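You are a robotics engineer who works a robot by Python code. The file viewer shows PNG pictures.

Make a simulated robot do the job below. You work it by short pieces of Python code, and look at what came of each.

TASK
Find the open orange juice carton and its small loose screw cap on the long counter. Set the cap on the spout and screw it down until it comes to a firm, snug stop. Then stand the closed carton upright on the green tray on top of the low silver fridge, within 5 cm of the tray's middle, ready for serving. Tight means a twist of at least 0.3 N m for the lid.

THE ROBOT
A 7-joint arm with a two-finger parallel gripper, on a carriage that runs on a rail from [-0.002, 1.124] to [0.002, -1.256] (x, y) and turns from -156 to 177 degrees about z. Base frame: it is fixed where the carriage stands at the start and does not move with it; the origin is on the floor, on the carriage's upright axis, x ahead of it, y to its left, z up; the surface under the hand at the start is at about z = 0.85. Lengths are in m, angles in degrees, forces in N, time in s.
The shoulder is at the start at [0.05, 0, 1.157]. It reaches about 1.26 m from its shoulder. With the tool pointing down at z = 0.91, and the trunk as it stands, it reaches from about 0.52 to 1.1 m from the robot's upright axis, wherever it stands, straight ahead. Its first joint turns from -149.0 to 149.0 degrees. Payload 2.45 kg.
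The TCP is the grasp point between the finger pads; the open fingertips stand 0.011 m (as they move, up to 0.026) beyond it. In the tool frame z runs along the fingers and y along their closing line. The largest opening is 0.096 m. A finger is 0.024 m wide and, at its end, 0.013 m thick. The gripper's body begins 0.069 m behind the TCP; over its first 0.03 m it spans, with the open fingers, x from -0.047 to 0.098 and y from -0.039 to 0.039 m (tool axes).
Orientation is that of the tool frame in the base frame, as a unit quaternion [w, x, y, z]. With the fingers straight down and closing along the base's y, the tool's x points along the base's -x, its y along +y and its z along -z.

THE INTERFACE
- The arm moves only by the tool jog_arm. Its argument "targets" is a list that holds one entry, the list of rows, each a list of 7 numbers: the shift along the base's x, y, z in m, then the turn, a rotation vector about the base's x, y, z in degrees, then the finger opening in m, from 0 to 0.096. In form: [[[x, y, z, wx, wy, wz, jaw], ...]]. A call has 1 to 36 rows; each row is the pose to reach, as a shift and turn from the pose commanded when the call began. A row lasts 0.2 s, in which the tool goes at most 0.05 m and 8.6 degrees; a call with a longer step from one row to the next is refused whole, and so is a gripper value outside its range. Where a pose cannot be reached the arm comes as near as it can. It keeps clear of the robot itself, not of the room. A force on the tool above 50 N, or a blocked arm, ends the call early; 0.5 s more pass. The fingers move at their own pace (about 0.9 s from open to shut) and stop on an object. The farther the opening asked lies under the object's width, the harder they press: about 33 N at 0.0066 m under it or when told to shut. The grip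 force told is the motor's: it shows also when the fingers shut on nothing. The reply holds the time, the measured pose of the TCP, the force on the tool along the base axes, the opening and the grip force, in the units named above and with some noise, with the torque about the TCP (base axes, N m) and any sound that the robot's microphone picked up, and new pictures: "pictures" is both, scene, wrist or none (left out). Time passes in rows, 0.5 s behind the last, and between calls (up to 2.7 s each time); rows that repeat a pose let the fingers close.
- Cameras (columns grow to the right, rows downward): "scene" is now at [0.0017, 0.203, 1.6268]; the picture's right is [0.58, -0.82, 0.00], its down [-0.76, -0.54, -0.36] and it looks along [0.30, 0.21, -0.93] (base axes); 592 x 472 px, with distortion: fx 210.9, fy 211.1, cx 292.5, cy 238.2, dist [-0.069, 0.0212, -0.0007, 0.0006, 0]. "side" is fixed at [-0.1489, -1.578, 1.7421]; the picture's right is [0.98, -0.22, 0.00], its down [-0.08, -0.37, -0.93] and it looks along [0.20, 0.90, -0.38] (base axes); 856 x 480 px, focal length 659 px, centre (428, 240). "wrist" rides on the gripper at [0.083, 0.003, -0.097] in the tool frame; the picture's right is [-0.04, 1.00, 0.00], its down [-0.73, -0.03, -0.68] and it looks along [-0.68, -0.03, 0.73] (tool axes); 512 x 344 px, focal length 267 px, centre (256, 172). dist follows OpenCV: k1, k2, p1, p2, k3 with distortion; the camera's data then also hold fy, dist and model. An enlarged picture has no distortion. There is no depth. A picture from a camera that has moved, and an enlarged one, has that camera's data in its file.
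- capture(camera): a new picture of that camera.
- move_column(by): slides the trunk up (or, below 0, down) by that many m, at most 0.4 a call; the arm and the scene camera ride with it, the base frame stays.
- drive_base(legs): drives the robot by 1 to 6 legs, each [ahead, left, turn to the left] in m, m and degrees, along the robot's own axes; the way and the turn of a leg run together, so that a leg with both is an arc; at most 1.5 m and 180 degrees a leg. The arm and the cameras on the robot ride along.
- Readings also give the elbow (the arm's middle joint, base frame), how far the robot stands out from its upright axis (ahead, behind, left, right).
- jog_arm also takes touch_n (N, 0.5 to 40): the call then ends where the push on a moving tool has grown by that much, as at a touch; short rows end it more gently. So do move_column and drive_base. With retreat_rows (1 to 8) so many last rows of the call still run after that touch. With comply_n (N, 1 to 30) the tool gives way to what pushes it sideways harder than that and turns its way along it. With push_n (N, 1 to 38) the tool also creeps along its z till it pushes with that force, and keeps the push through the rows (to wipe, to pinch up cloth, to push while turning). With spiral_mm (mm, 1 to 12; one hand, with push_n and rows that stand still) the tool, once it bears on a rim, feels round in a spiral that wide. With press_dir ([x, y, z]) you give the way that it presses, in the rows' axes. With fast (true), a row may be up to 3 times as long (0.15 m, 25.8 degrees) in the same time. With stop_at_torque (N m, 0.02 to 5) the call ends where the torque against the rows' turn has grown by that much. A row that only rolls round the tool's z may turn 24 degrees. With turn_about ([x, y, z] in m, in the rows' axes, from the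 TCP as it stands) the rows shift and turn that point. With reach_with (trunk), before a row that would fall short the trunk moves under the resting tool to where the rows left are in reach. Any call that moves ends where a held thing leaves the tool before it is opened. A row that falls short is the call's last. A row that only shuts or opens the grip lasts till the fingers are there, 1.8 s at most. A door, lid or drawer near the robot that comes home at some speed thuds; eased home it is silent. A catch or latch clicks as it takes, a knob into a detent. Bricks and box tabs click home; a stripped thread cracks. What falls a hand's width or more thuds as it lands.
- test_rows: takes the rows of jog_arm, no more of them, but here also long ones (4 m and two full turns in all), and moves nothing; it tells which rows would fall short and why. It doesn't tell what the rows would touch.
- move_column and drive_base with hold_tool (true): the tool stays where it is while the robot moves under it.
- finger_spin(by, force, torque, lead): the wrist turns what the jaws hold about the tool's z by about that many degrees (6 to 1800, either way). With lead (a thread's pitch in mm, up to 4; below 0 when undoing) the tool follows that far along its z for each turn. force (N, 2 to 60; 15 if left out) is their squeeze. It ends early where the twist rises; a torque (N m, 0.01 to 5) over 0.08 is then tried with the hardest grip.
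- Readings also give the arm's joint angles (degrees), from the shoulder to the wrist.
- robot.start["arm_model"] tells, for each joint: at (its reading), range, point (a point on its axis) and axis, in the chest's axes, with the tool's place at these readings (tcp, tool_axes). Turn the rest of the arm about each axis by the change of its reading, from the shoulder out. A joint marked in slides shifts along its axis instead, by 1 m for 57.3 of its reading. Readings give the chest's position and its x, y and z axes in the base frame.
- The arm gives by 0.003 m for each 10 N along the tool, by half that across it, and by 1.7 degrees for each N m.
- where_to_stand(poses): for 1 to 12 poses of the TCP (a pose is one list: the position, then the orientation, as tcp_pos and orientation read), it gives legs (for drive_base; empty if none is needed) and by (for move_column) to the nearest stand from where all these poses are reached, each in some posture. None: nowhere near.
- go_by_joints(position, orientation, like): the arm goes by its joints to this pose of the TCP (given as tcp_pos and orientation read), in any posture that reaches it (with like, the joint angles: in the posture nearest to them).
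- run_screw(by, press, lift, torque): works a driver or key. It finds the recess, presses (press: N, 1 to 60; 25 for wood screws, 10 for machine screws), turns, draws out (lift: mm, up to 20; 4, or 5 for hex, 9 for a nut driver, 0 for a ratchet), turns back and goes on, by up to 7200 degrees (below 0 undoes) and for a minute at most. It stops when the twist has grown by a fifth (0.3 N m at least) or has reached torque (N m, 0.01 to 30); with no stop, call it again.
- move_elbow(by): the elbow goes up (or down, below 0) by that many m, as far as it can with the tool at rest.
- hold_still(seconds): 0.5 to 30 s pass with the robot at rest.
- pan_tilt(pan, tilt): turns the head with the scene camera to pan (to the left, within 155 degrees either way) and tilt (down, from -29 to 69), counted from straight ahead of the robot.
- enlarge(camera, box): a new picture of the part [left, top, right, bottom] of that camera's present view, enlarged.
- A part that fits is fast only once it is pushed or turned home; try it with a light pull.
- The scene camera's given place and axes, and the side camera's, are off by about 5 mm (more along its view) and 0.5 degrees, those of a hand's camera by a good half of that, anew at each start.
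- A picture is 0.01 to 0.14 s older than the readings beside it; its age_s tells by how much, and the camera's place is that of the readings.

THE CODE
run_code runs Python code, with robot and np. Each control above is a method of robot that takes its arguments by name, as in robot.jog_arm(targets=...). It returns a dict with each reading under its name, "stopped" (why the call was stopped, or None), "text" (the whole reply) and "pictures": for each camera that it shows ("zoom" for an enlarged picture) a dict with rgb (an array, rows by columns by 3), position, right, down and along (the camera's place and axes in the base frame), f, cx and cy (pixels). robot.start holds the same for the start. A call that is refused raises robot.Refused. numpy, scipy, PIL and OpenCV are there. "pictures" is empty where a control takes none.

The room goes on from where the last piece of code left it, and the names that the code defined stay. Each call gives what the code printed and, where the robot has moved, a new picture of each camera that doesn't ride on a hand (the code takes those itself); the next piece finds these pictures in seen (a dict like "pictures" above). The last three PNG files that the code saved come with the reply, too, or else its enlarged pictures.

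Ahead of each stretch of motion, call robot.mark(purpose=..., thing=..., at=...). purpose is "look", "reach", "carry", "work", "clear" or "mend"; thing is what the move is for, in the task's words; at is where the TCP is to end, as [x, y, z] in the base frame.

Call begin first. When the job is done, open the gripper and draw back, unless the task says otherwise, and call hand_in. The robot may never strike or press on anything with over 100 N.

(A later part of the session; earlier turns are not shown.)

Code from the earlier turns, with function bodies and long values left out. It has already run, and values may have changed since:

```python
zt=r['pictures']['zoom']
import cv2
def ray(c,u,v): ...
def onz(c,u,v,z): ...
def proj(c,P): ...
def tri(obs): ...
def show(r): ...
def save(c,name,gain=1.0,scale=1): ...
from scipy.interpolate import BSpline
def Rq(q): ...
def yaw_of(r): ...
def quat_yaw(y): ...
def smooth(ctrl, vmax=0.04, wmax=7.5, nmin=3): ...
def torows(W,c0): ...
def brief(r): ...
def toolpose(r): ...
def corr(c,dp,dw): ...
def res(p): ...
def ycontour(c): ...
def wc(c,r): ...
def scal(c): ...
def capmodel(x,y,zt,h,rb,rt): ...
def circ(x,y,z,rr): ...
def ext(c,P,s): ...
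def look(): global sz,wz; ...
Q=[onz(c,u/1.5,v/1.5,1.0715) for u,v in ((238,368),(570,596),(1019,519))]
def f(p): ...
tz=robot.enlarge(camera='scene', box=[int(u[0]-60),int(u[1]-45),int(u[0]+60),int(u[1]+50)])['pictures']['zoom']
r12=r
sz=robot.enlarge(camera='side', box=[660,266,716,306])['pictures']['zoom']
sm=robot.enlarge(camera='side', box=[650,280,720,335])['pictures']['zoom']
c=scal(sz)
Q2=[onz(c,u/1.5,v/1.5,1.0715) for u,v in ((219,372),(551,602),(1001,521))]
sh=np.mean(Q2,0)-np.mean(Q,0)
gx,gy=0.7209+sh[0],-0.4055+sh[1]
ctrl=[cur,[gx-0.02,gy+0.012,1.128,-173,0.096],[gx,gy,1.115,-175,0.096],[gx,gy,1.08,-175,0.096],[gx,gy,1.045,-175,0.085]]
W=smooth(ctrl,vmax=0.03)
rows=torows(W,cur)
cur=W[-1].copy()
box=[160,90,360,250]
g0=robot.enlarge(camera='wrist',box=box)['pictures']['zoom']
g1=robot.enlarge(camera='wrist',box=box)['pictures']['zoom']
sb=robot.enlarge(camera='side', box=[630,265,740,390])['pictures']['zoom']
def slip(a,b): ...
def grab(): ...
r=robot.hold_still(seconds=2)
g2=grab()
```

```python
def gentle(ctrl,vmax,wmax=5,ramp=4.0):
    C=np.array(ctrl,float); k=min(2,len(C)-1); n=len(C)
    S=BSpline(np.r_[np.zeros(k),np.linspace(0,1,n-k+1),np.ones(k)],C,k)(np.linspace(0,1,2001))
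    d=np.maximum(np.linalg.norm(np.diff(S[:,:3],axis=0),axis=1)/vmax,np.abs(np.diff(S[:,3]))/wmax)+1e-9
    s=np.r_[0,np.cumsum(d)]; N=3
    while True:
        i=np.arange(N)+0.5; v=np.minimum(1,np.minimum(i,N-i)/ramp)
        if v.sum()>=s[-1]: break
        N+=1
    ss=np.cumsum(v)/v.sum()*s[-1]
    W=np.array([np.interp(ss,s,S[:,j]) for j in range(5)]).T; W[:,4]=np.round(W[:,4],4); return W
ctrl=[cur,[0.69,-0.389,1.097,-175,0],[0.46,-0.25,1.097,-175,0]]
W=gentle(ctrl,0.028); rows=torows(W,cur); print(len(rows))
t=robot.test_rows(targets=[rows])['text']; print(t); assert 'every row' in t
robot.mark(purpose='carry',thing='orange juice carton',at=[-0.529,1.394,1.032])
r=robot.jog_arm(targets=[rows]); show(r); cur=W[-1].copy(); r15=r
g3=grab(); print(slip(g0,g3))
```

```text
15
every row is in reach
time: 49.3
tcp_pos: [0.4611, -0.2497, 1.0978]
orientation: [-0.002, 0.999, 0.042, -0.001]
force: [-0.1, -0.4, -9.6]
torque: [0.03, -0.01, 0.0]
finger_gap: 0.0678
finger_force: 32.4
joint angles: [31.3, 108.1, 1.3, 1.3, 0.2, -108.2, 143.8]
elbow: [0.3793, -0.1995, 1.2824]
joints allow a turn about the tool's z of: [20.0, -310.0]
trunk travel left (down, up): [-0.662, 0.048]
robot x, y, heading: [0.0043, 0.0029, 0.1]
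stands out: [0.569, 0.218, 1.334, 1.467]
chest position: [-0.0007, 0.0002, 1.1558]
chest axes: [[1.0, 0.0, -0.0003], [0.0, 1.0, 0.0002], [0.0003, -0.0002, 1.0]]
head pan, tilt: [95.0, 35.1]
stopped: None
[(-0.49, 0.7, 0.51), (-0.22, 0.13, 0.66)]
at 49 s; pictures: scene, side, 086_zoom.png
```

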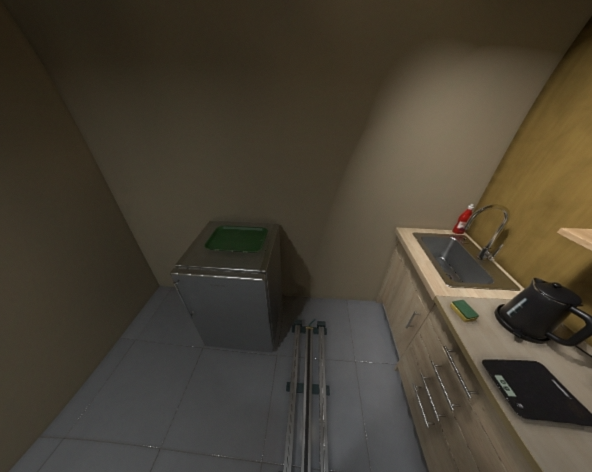

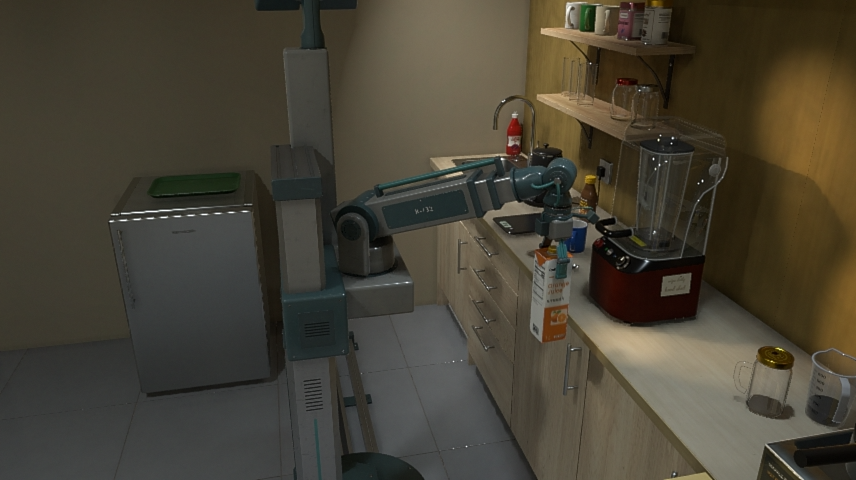

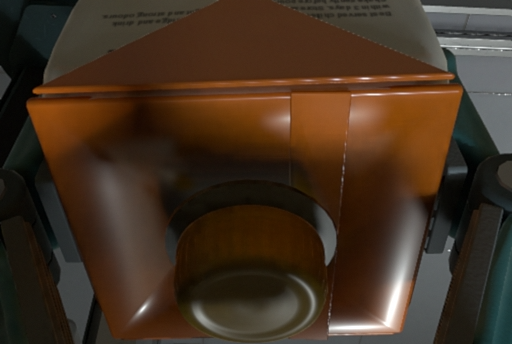

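```python
robot.mark(purpose='carry',thing='orange juice carton',at=[-0.529,1.394,1.032])
r=robot.drive_base(legs=[[0,0.72,0]]); show(r)
g4=grab(); s_=slip(g3,g4); print(s_)
if r['stopped'] is None and r['finger_force']>25 and min(abs(s_[0][1]),abs(s_[1][1]))<8:
    r=robot.drive_base(legs=[[0,0,115]]); show(r); g5=grab(); print(slip(g4,g5))
r16=r
```

```text
time: 53.5
tcp_pos: [0.4603, 0.4719, 1.0967]
orientation: [-0.002, 0.999, 0.042, -0.001]
force: [0.0, 0.1, -10.0]
torque: [0.02, -0.03, -0.03]
finger_gap: 0.0678
finger_force: 33.0
joint angles: [31.3, 108.1, 1.3, 1.3, 0.2, -108.1, 143.8]
elbow: [0.3801, 0.5206, 1.2824]
trunk travel left (down, up): [-0.662, 0.048]
robot x, y, heading: [-0.0002, 0.7208, 0.1]
stands out: [0.569, 0.218, 0.612, 2.189]
chest position: [-0.0009, 0.7228, 1.1559]
chest axes: [[1.0, -0.0015, -0.0007], [0.0015, 1.0, 0.0003], [0.0007, -0.0003, 1.0]]
head pan, tilt: [95.0, 35.1]
stopped: None
[(-0.09, -0.3, 0.64), (0.1, 0.01, 0.69)]
time: 58.7
tcp_pos: [0.027, 1.245, 1.0976]
orientation: [0.0, 0.497, 0.868, -0.002]
force: [-0.7, 0.1, -9.1]
torque: [0.02, -0.02, -0.01]
finger_gap: 0.0678
finger_force: 32.1
joint angles: [31.3, 108.1, 1.3, 1.3, 0.2, -108.2, 143.8]
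elbow: [0.0189, 1.1514, 1.2815]
trunk travel left (down, up): [-0.662, 0.048]
robot x, y, heading: [-0.0016, 0.7228, 115.2]
stands out: [0.605, 2.032, 1.043, 0.371]
chest position: [-0.0002, 0.7218, 1.1571]
chest axes: [[-0.4276, 0.904, -0.0004], [-0.904, -0.4276, 0.0002], [0.0, 0.0004, 1.0]]
head pan, tilt: [95.0, 35.1]
stopped: None
[(-0.09, -0.07, 0.8), (-1.0, 0.08, 0.4)]
at 59 s; pictures: scene, side, 089_zoom.png, 091_zoom.png
```

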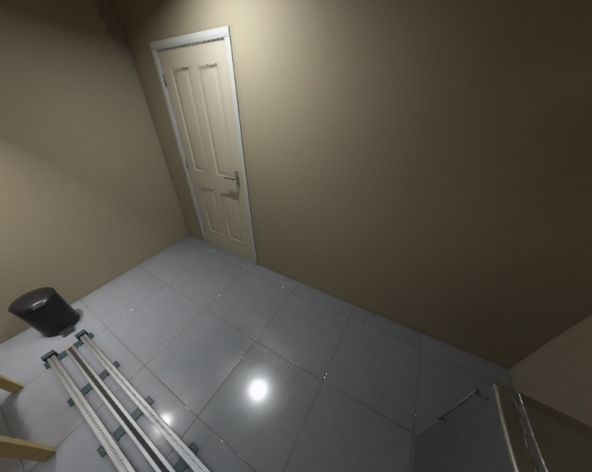

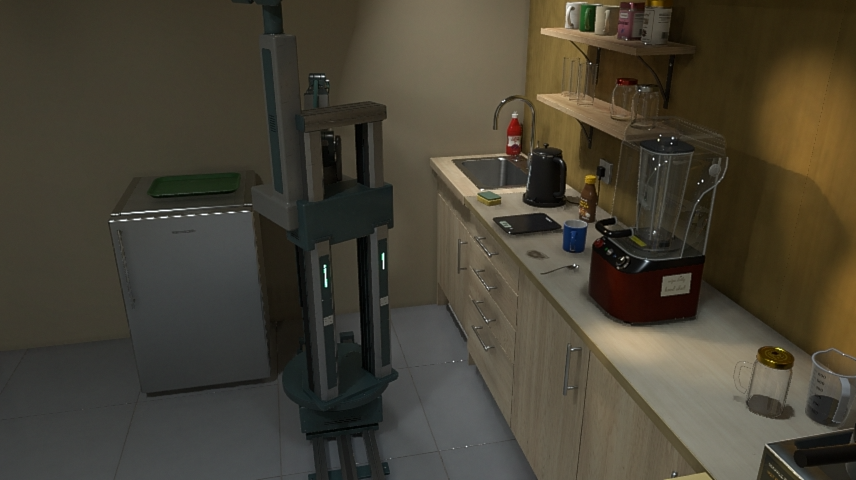

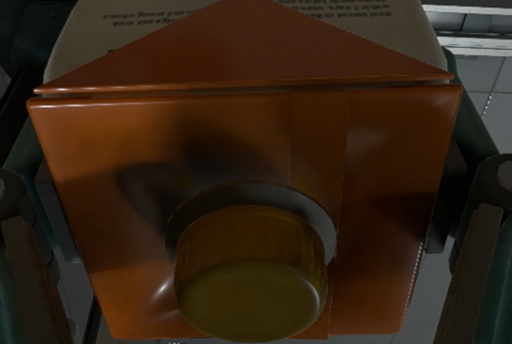

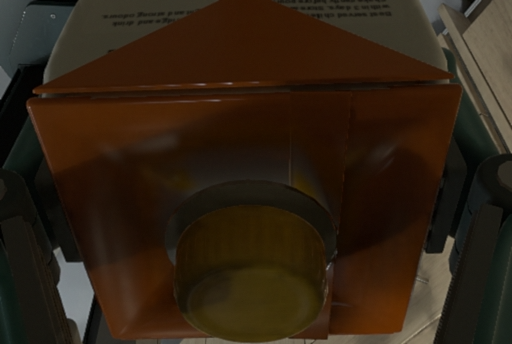

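```python
robot.mark(purpose='look',thing='green tray',at=r16['tcp_pos'])
r=robot.pan_tilt(pan=0,tilt=42); brief(r); r17=r; sc3=r['pictures']['scene']
u=proj(sc3,np.array([-0.529,1.394,0.85])); print(u)
tz3=robot.enlarge(camera='scene', box=[int(u[0]-65),int(u[1]-50),int(u[0]+65),int(u[1]+54)])['pictures']['zoom']; save(tz3,'t.png',1.5,2)
print(proj(tz3,np.array([-0.529,1.394,0.837]))*2)
```

```text
t 60.8 tcp [0.0272, 1.245, 1.0976] yaw -59.7 q [0.0, 0.498, 0.867, -0.002] F [0.6, -0.3, -9.7] T [0.03, 0.0, 0.02] gap 0.0678 32.7 J [31.3, 108.1, 1.3, 1.3, 0.2, -108.2, 143.8] stopped None
[288.7637 251.7759]
[600.2704 477.0556]
at 61 s; pictures: scene, side, t.png
```

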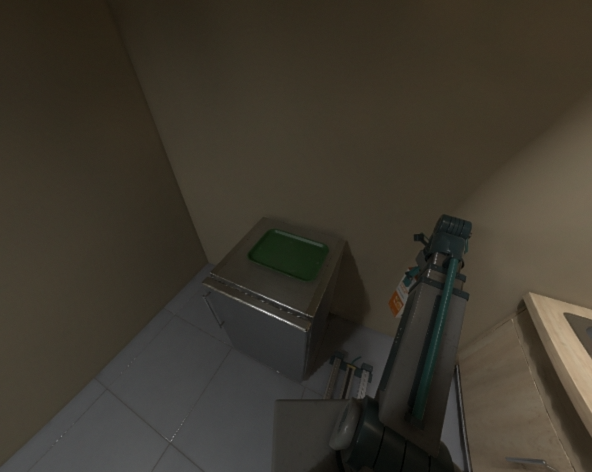

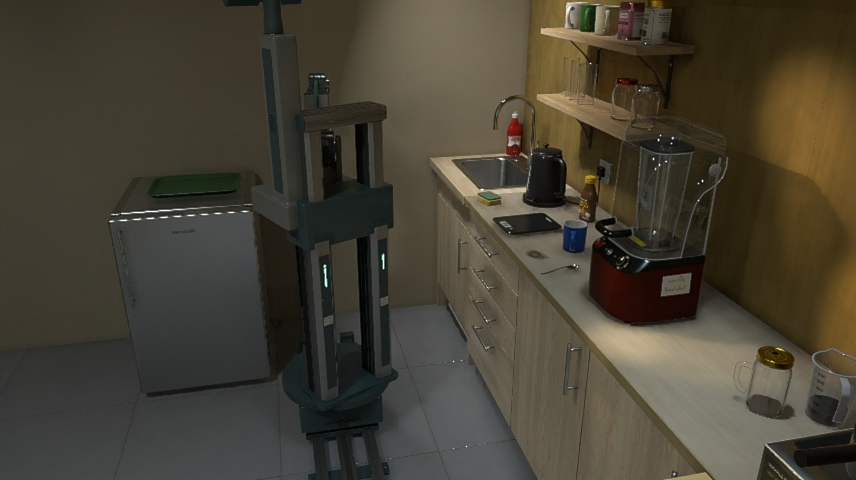

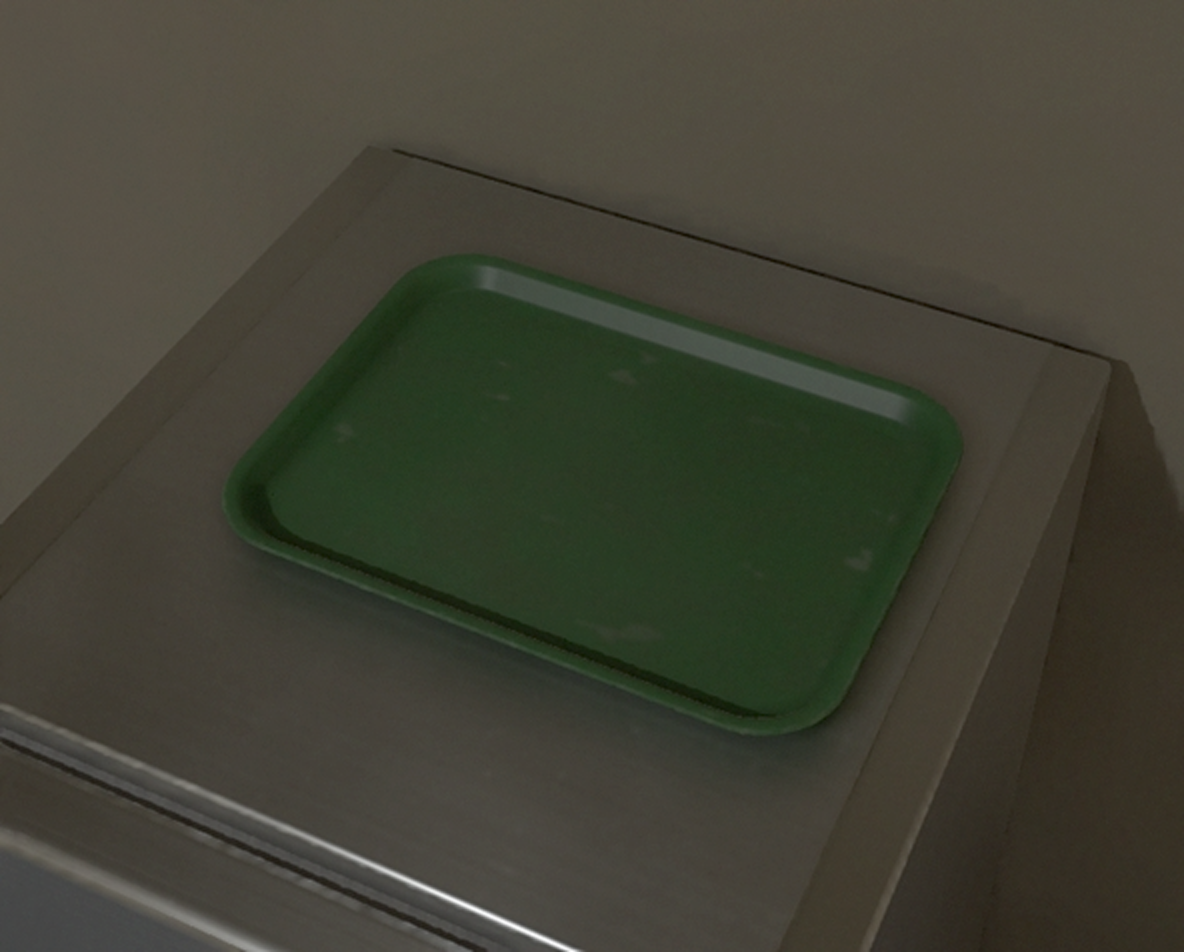

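```python
cs=scal(zt)
for nm,a,b,c in (('m1',(631,414),(657,300),(624,377)),('m2',(857,490),(953,316),(860,561)),('m3',(393,496),(411,371),(345,432)),('bl',(354,303),(238,271),(369,146)),('br',(1029,334),(1100,218),(1112,361))):
    print(nm,tri([(tz,a[0]/2,a[1]/2),(cs,b[0]/1.5,b[1]/1.5),(tz3,c[0]/2,c[1]/2)]))
E=[onz(tz3,u/2,v/2,0.856) for u,v in ((510,261),(910,388),(255,545),(730,730),(235,468),(400,280),(956,472),(843,700))]; print(np.array(E))
trayc=np.array([np.mean([e[0] for e in E[4:]]),np.mean([e[1] for e in E[:4]])]); print(trayc)
print(robot.test_rows(targets=[[[0,-0.15,0,0,0,0,0]]])['text'])
cur=np.array([0.0272,1.245,1.0976,-59.7,0])
ctrl=[cur,[-0.33,1.345,1.10,-18,0],[trayc[0],trayc[1],1.10,0,0],[trayc[0],trayc[1],1.048,0,0]]
W=gentle(ctrl,0.034); rows=torows(W,cur); print(W)
print(robot.test_rows(targets=[rows])['text'])
```

```text
m1 (array([-0.5554,  1.4799,  0.8392]), [0.0018873659916865265, 0.002181212579415209, 0.002496301650599979])
m2 (array([-0.3669,  1.3955,  0.8421]), [0.0015933012533340665, 0.0036885400738716264, 0.003440800635194781])
m3 (array([-0.6889,  1.3621,  0.8391]), [0.0026493114016301446, 0.0010672901694887195, 0.0023255178414308252])
bl (array([-0.8352,  1.632 ,  0.8313]), [0.0023025423873243027, 0.001078100576532162, 0.001866516685408636])
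br (array([-0.2805,  1.6326,  0.8329]), [0.0021344649326135922, 0.004487193649569531, 0.002467369706769114])
[[-0.6624  1.5305  0.856 ]
 [-0.3814  1.5277  0.856 ]
 [-0.6742  1.2463  0.856 ]
 [-0.3809  1.2441  0.856 ]
 [-0.7189  1.2922  0.856 ]
 [-0.7185  1.4823  0.856 ]
 [-0.3333  1.471   0.856 ]
 [-0.3349  1.287   0.856 ]]
[-0.5264  1.3872]
would fall short: row 1 (row 1: joint 3, 4 at its end (1 is at the shoulder); short by 0.109 m and 0.0 degrees; no clear posture reaches the last pose from here; with reach_with the robot looks for a place from which the rows are in reach)
[[  0.0232   1.2461   1.0976 -59.2336   0.    ]
 [  0.0112   1.2495   1.0977 -57.8355   0.    ]
 [ -0.0088   1.2551   1.0978 -55.5081   0.    ]
 [ -0.0367   1.2628   1.098  -52.2567   0.    ]
 [ -0.0687   1.2717   1.0982 -48.5512   0.    ]
 [ -0.1007   1.2806   1.0984 -44.8585   0.    ]
 [ -0.1327   1.2894   1.0986 -41.1801   0.    ]
 [ -0.1647   1.2981   1.0988 -37.5181   0.    ]
 [ -0.1968   1.3069   1.099  -33.8755   0.    ]
 [ -0.2288   1.3155   1.0992 -30.2557   0.    ]
 [ -0.2609   1.3241   1.0994 -26.6637   0.    ]
 [ -0.293    1.3326   1.0995 -23.1064   0.    ]
 [ -0.3251   1.341    1.0997 -19.5942   0.    ]
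 [ -0.3572   1.3492   1.0998 -16.1442   0.    ]
 [ -0.3895   1.3571   1.0999 -12.7877   0.    ]
 [ -0.4218   1.3647   1.1     -9.5972   0.    ]
 [ -0.4542   1.3717   1.0989  -6.617    0.    ]
 [ -0.4861   1.3785   1.0933  -3.6911   0.    ]
 [ -0.5115   1.384    1.0806  -1.3669   0.    ]
 [ -0.5235   1.3866   1.0642  -0.2622   0.    ]
 [ -0.5262   1.3871   1.0521  -0.0149   0.    ]
 [ -0.5264   1.3872   1.048    0.       0.    ]]
every row is in reach
at 61 s; pictures: scene, side
```

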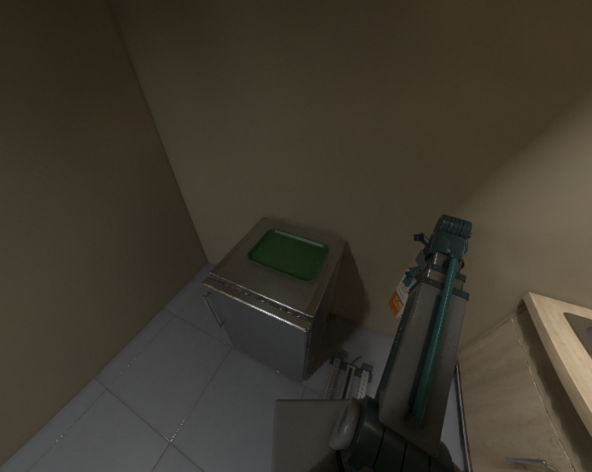

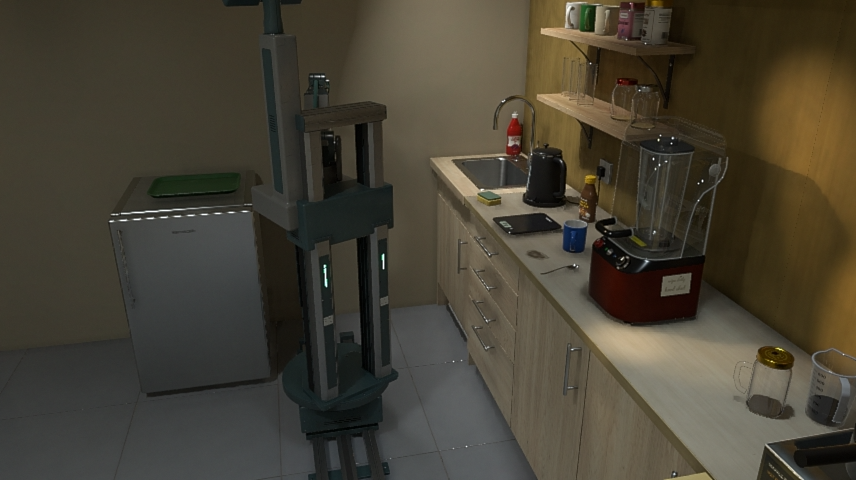

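```python
robot.mark(purpose='carry',thing='orange juice carton',at=[float(trayc[0]),float(trayc[1]),1.033])
r=robot.jog_arm(targets=[rows]); brief(r)
if r['stopped'] is None:
    r=robot.jog_arm(targets=[[[0,0,-0.002*(i+1),0,0,0,0] for i in range(17)]],touch_n=7); show(r)
r18=r
g6=grab(); print(slip(g5,g6))
sb=robot.enlarge(camera='side', box=[135,100,255,210])['pictures']['zoom']; save(sb,'s2.png',1.7,1.5)
tz4=robot.enlarge(camera='scene', box=[223,190,353,294])['pictures']['zoom']; save(tz4,'t.png',1.5,2)
```

```text
t 65.4 tcp [-0.5263, 1.3886, 1.0479] yaw -0.2 q [0.001, 0.002, 1.0, 0.0] F [-0.9, 0.0, -6.9] T [0.02, 0.05, 0.01] gap 0.0678 32.1 J [-13.8, 97.8, 9.9, 9.9, 0.0, -97.7, 129.3] stopped None
time: 66.5
tcp_pos: [-0.5263, 1.3902, 1.0481]
orientation: [0.0, 0.001, 1.0, -0.002]
force: [0.6, -0.1, -7.0]
torque: [-0.07, -0.04, 0.0]
finger_gap: 0.0678
finger_force: 32.4
joint angles: [-13.7, 97.7, 10.0, 10.0, 0.1, -97.8, 129.3]
elbow: [-0.4613, 1.3137, 1.248]
joints allow a turn about the tool's z of: [40.0, -300.0]
trunk travel left (down, up): [-0.662, 0.048]
robot x, y, heading: [-0.0015, 0.7228, 115.2]
stands out: [0.889, 2.032, 1.042, 0.371]
chest position: [-0.0005, 0.7217, 1.1569]
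chest axes: [[-0.4273, 0.9041, -0.0005], [-0.9041, -0.4273, -0.0001], [-0.0003, 0.0004, 1.0]]
head pan, tilt: [0.0, 42.0]
stopped in row 3: the force on the tool changed by as much as was asked; the commanded pose now lies on the row's line, as far along as the tool got
stopped: stopped in row 3: the force on the tool changed by as much as was asked; the commanded pose now lies on the row's line, as far along as the tool got
[(-0.2, -0.2, 0.6), (0.16, -0.37, 0.39)]
at 67 s; pictures: scene, side, s2.png, t.png
```

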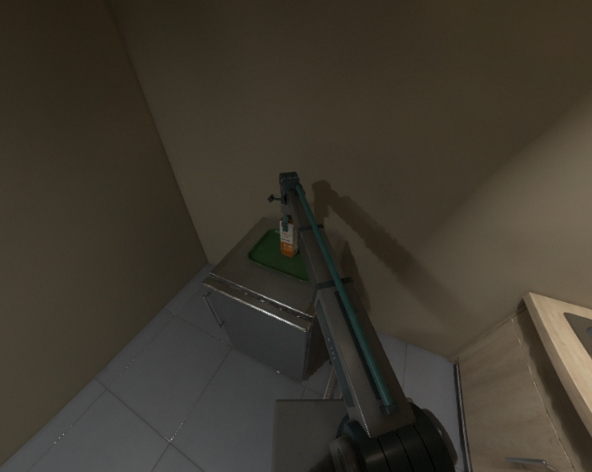

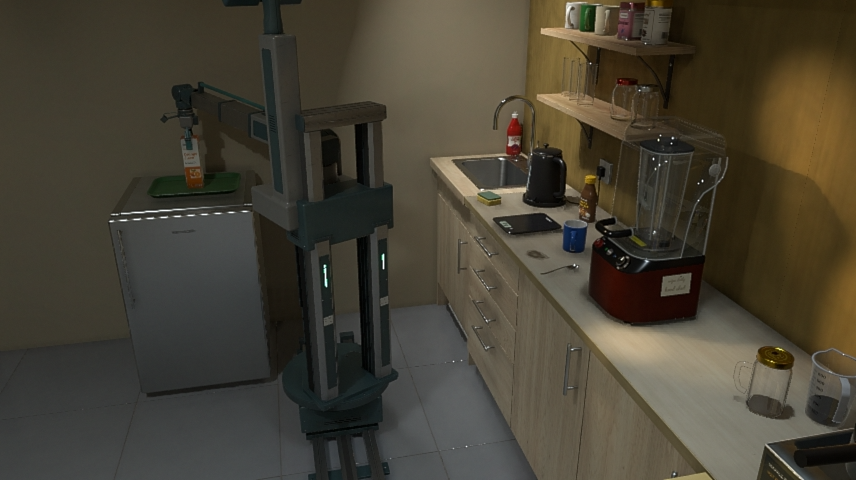

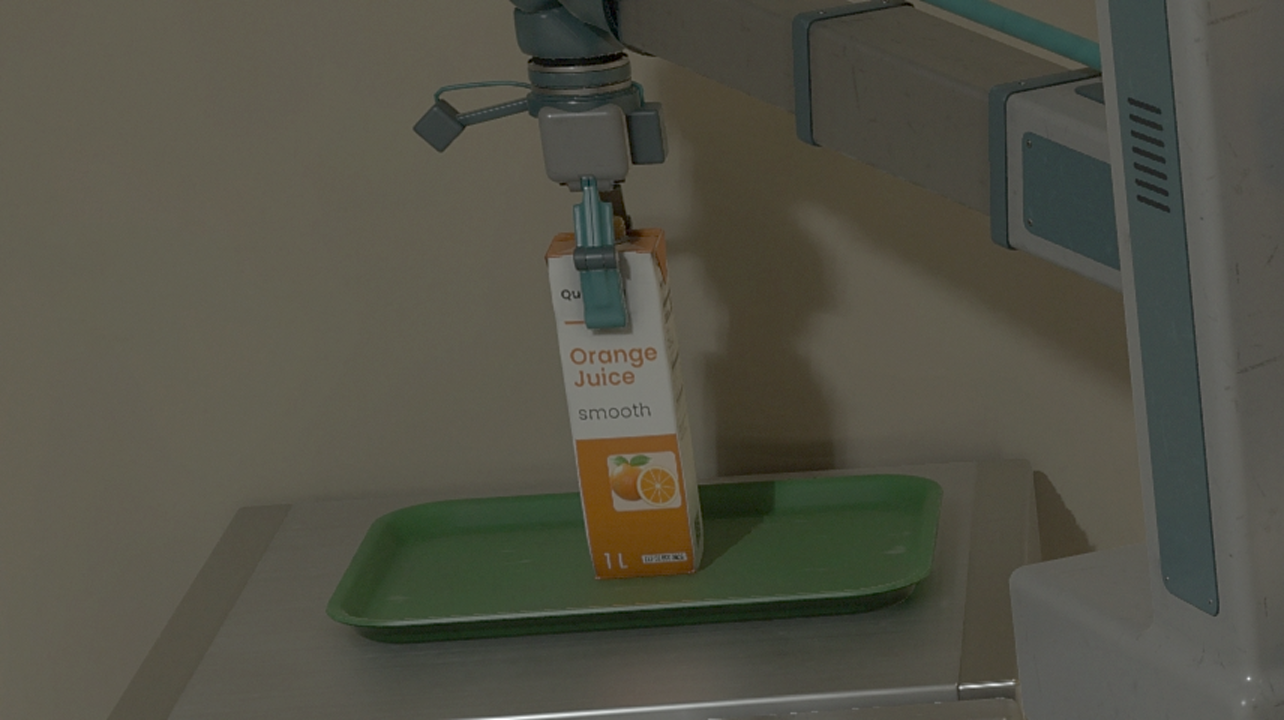

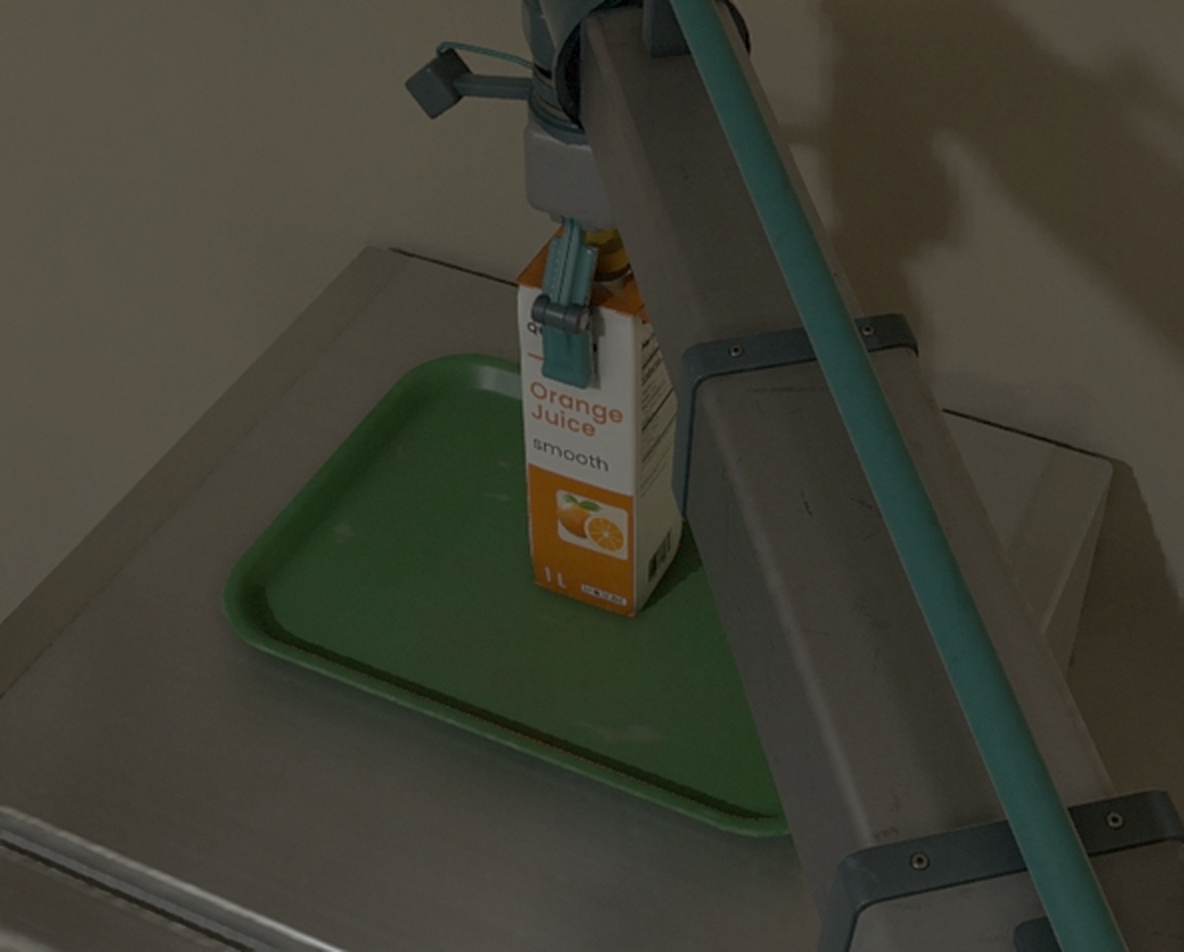

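```python
robot.mark(purpose='carry',thing='orange juice carton',at=[-0.5263,1.390,1.046])
r=robot.jog_arm(targets=[[[0,0,z,0,0,0,0] for z in (-0.001,-0.002,-0.0025,-0.0025,-0.0025)]]); show(r); r19=r
g7=grab(); print(slip(g6,g7))
sb=robot.enlarge(camera='side', box=[170,165,220,200])['pictures']['zoom']; save(sb,'s2.png',1.7,1.5)
```

```text
time: 67.6
tcp_pos: [-0.5272, 1.3886, 1.0474]
orientation: [0.0, 0.002, 1.0, 0.001]
force: [-0.4, 1.1, -0.3]
mean force: [-1.05, 1.46, -0.25]
torque: [0.09, 0.02, 0.02]
finger_gap: 0.0678
finger_force: 32.9
joint angles: [-13.8, 97.7, 9.9, 9.9, 0.0, -97.6, 129.3]
elbow: [-0.4638, 1.3118, 1.2518]
joints allow a turn about the tool's z of: [40.0, -300.0]
trunk travel left (down, up): [-0.662, 0.048]
robot x, y, heading: [-0.0015, 0.7229, 115.2]
stands out: [0.888, 2.032, 1.042, 0.371]
chest position: [-0.0003, 0.7215, 1.1572]
chest axes: [[-0.4273, 0.9041, -0.0001], [-0.9041, -0.4273, 0.0], [-0.0001, 0.0001, 1.0]]
head pan, tilt: [0.0, 42.0]
stopped: None
[(0.0, 0.01, 0.99), (-0.02, 0.01, 0.99)]
at 68 s; pictures: scene, side, s2.png
```

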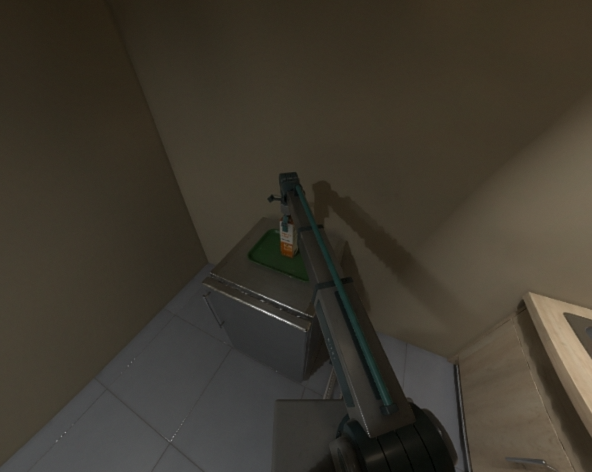

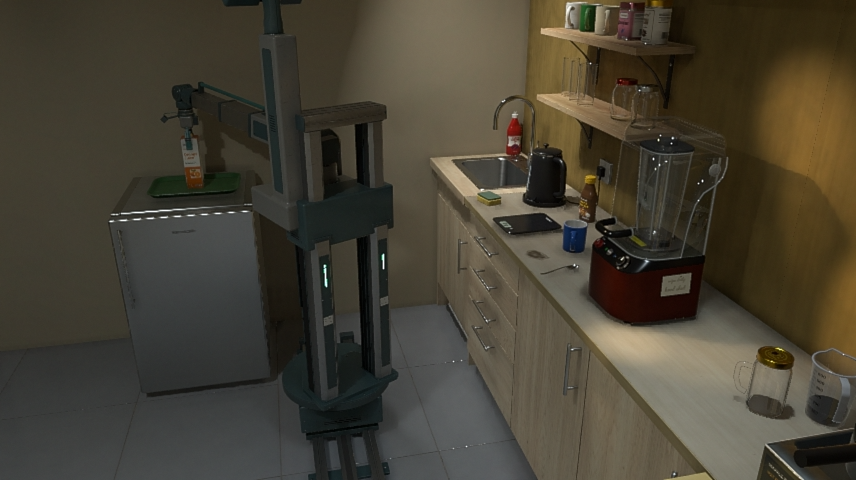

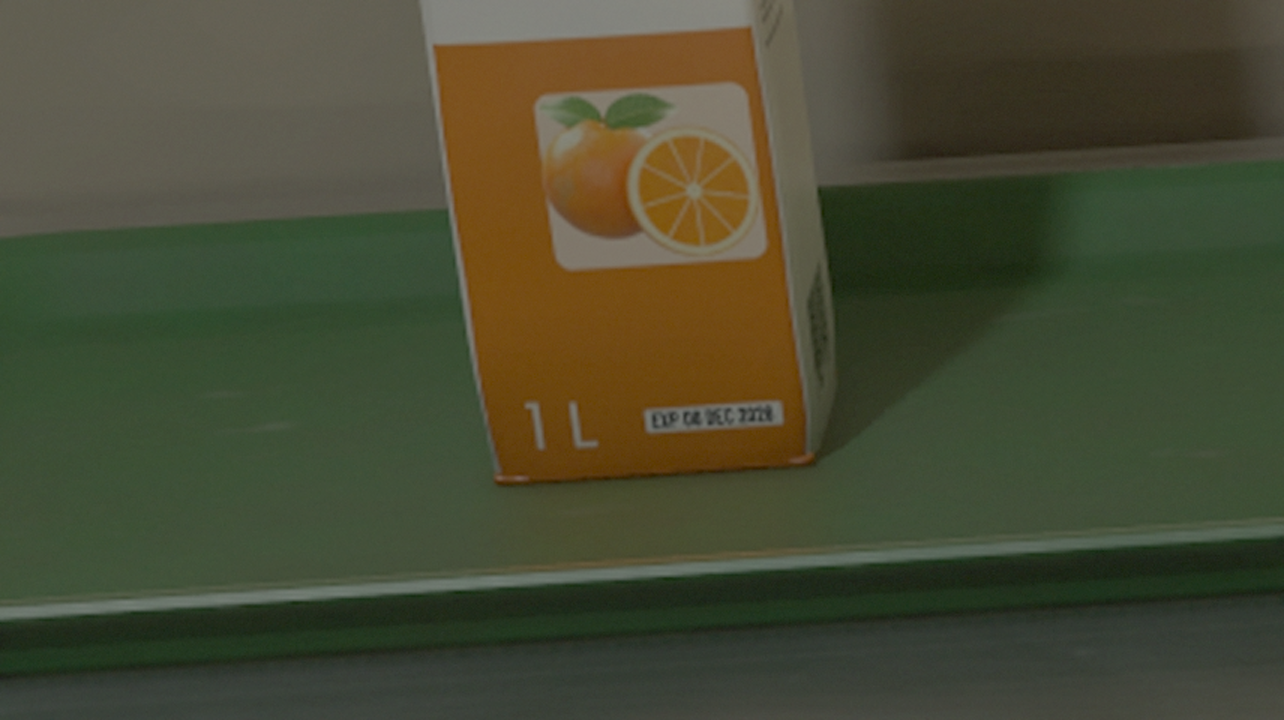

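```python
cur=np.array([-0.5272,1.3886,1.0474,0,0.096])
W=smooth([cur,[-0.5272,1.3886,1.10,0,0.096],[-0.5272,1.3886,1.175,0,0.096],[-0.36,1.29,1.18,0,0.096]],vmax=0.035); W[:,4]=0.096
rows=[[0,0,0,0,0,0,0.096]]*2+torows(W,cur); print(W)
t=robot.test_rows(targets=[rows])['text']; print(t); assert 'every row' in t
robot.mark(purpose='clear',thing='orange juice carton',at=[-0.36,1.29,1.18])
r=robot.jog_arm(targets=[rows]); show(r)
sb=robot.enlarge(camera='side', box=[140,125,250,205])['pictures']['zoom']; save(sb,'s2.png',1.7,1.5)
tz5=robot.enlarge(camera='scene', box=[223,190,353,294])['pictures']['zoom']; save(tz5,'t.png',1.5,2)
a=robot.start['pictures']['side']['rgb']; b=robot.capture(camera='side')['pictures']['side']['rgb']
save(np.hstack([a[:,420:],b[:,420:]]),'cmp.png',1.3,1.5)
```

```text
[[-0.5272  1.3886  1.0558  0.      0.096 ]
 [-0.5272  1.3886  1.0811  0.      0.096 ]
 [-0.5272  1.3886  1.1148  0.      0.096 ]
 [-0.5238  1.3866  1.1476  0.      0.096 ]
 [-0.4984  1.3716  1.163   0.      0.096 ]
 [-0.47    1.3549  1.1703  0.      0.096 ]
 [-0.4412  1.3379  1.1746  0.      0.096 ]
 [-0.4122  1.3208  1.1773  0.      0.096 ]
 [-0.3832  1.3037  1.1791  0.      0.096 ]
 [-0.3658  1.2934  1.1798  0.      0.096 ]
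 [-0.36    1.29    1.18    0.      0.096 ]]
every row is in reach
time: 72.1
tcp_pos: [-0.3595, 1.2886, 1.1791]
orientation: [0.0, 0.002, 1.0, 0.0]
force: [0.5, -0.5, -0.5]
torque: [-0.02, -0.01, 0.02]
finger_gap: 0.0956
finger_force: 0.0
joint angles: [-7.5, 111.1, 5.9, 5.9, 0.1, -111.1, 123.1]
elbow: [-0.3091, 1.2112, 1.3607]
joints allow a turn about the tool's z of: [50.0, -290.0]
trunk travel left (down, up): [-0.661, 0.049]
robot x, y, heading: [-0.0015, 0.7228, 115.2]
stands out: [0.73, 2.032, 1.042, 0.371]
chest position: [-0.0003, 0.7214, 1.1571]
chest axes: [[-0.4273, 0.9041, 0.0], [-0.9041, -0.4273, 0.0], [0.0, 0.0, 1.0]]
head pan, tilt: [0.0, 42.0]
stopped: None
at 72 s; pictures: scene, side, s2.png, t.png, cmp.png
```

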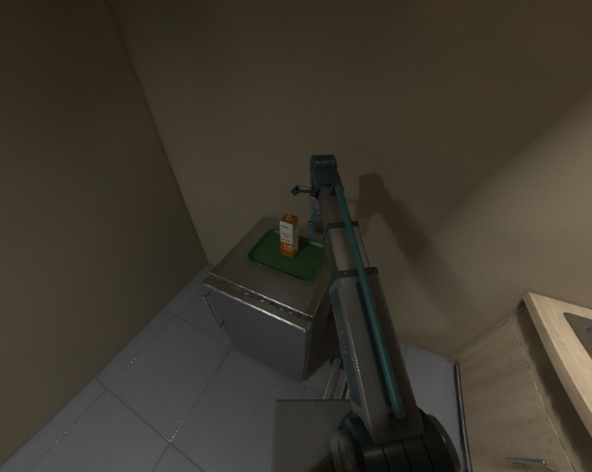

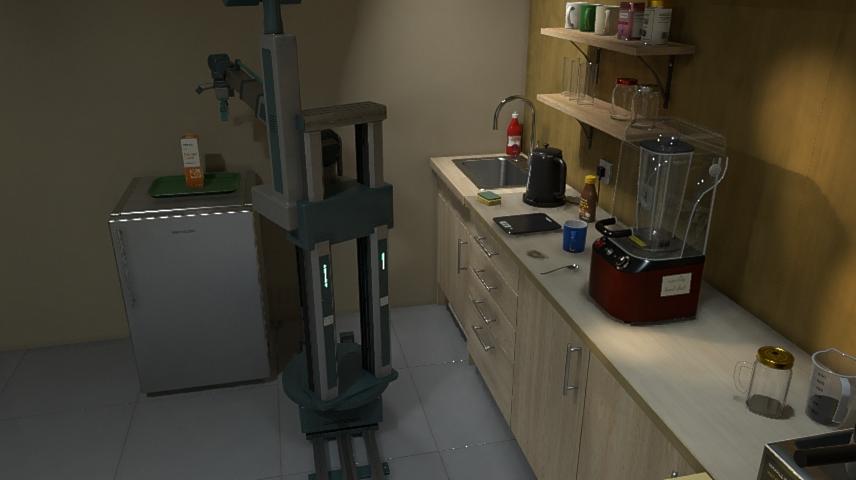

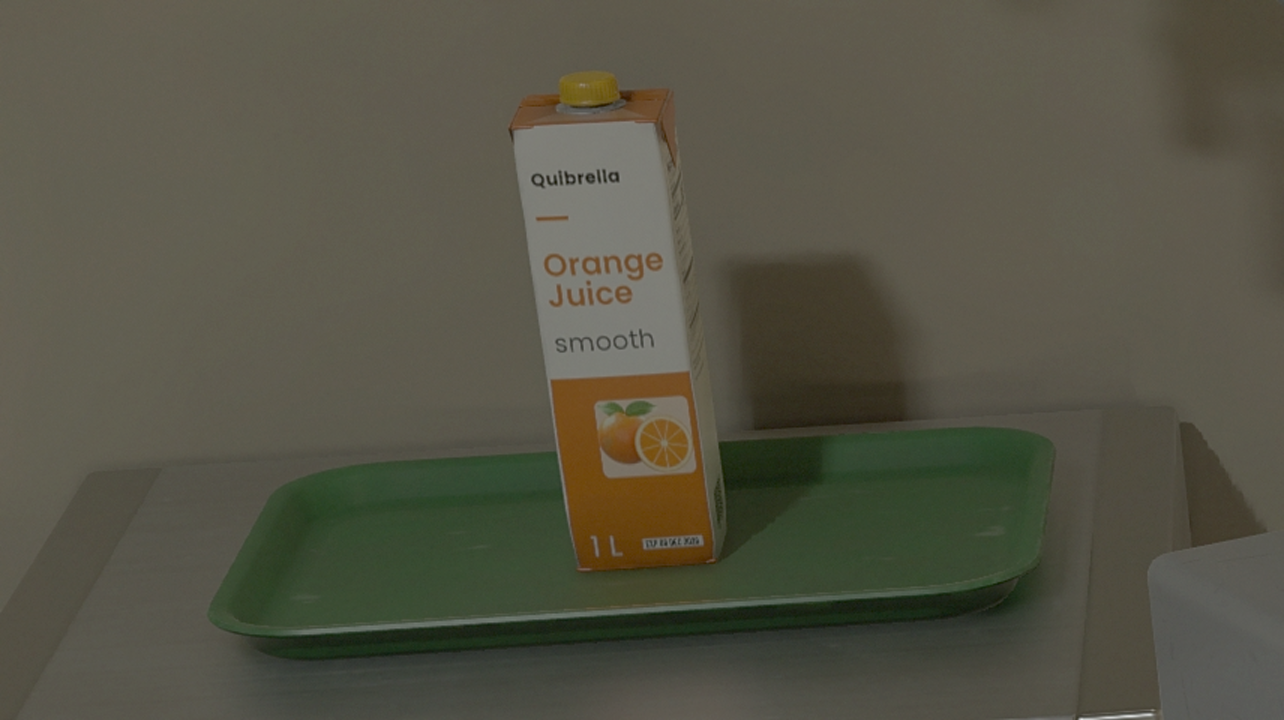

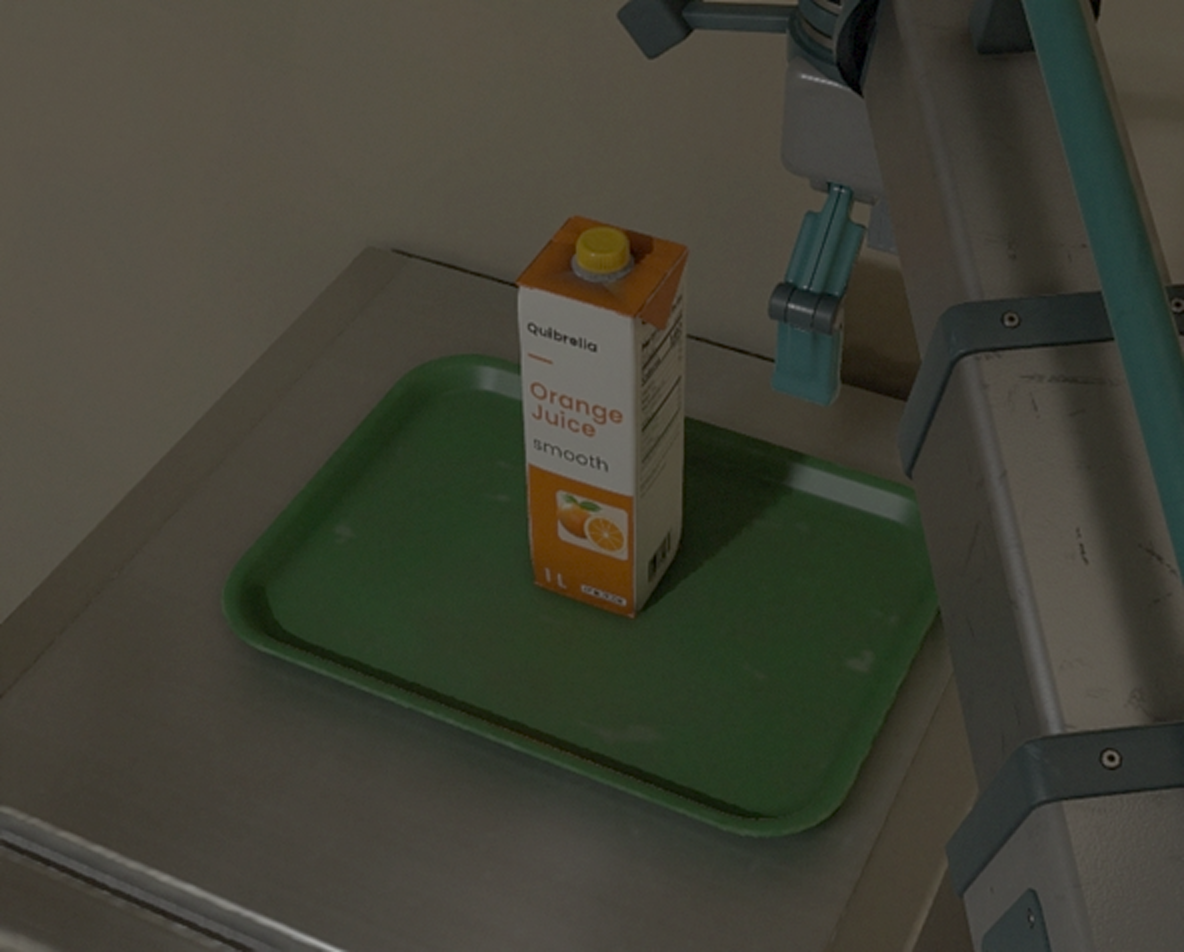

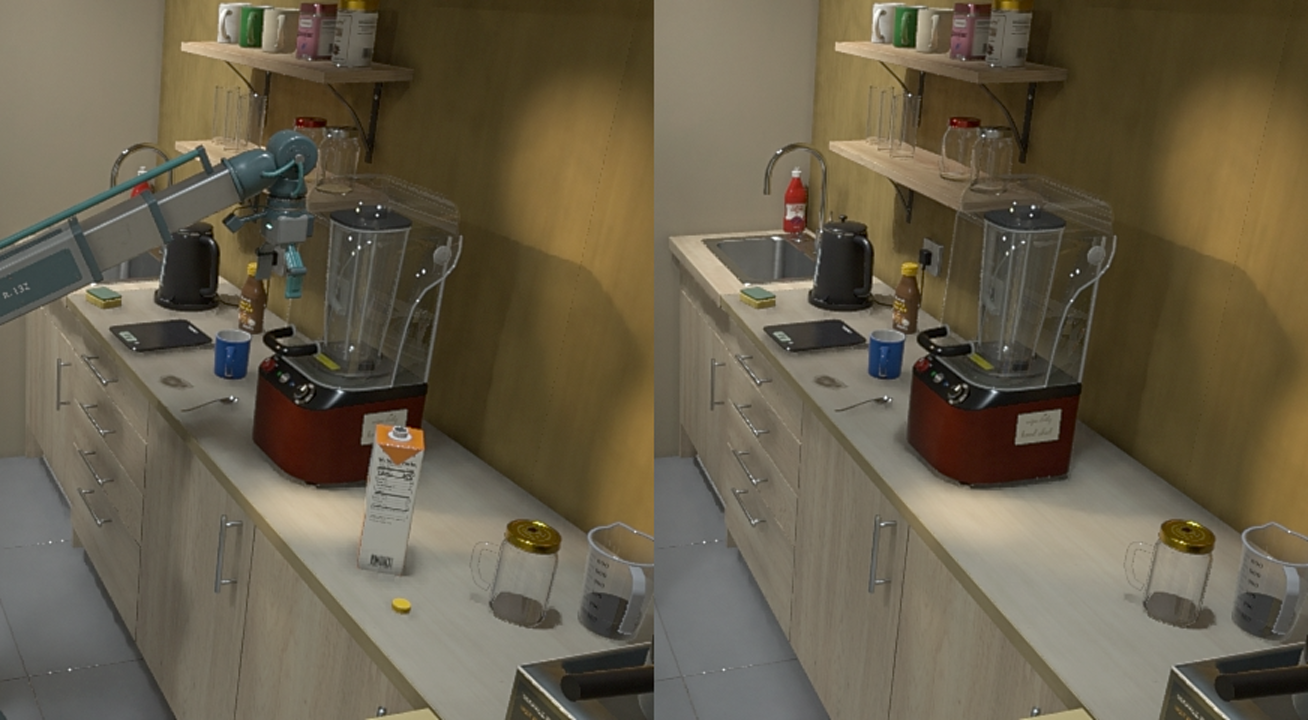

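```python
E=[onz(tz3,u/2,v/2,0.871) for u,v in ((510,261),(910,388),(255,545),(730,730),(235,468),(400,280),(956,472),(843,700))]
tc=np.array([np.mean([e[0] for e in E[4:]]),np.mean([e[1] for e in E[:4]])])
cc=(onz(tz5,535/2,585/2,0.853)+onz(tz5,679/2,552/2,0.853))[:2]/2
print(tc,cc,np.linalg.norm(tc-cc))
```

```text
[-0.5198  1.3741] [-0.5217  1.3892] 0.015152598713249463
at 72 s; pictures: none, as the robot has not moved
```

Request:
hand_in()

```text
Handed in.
```

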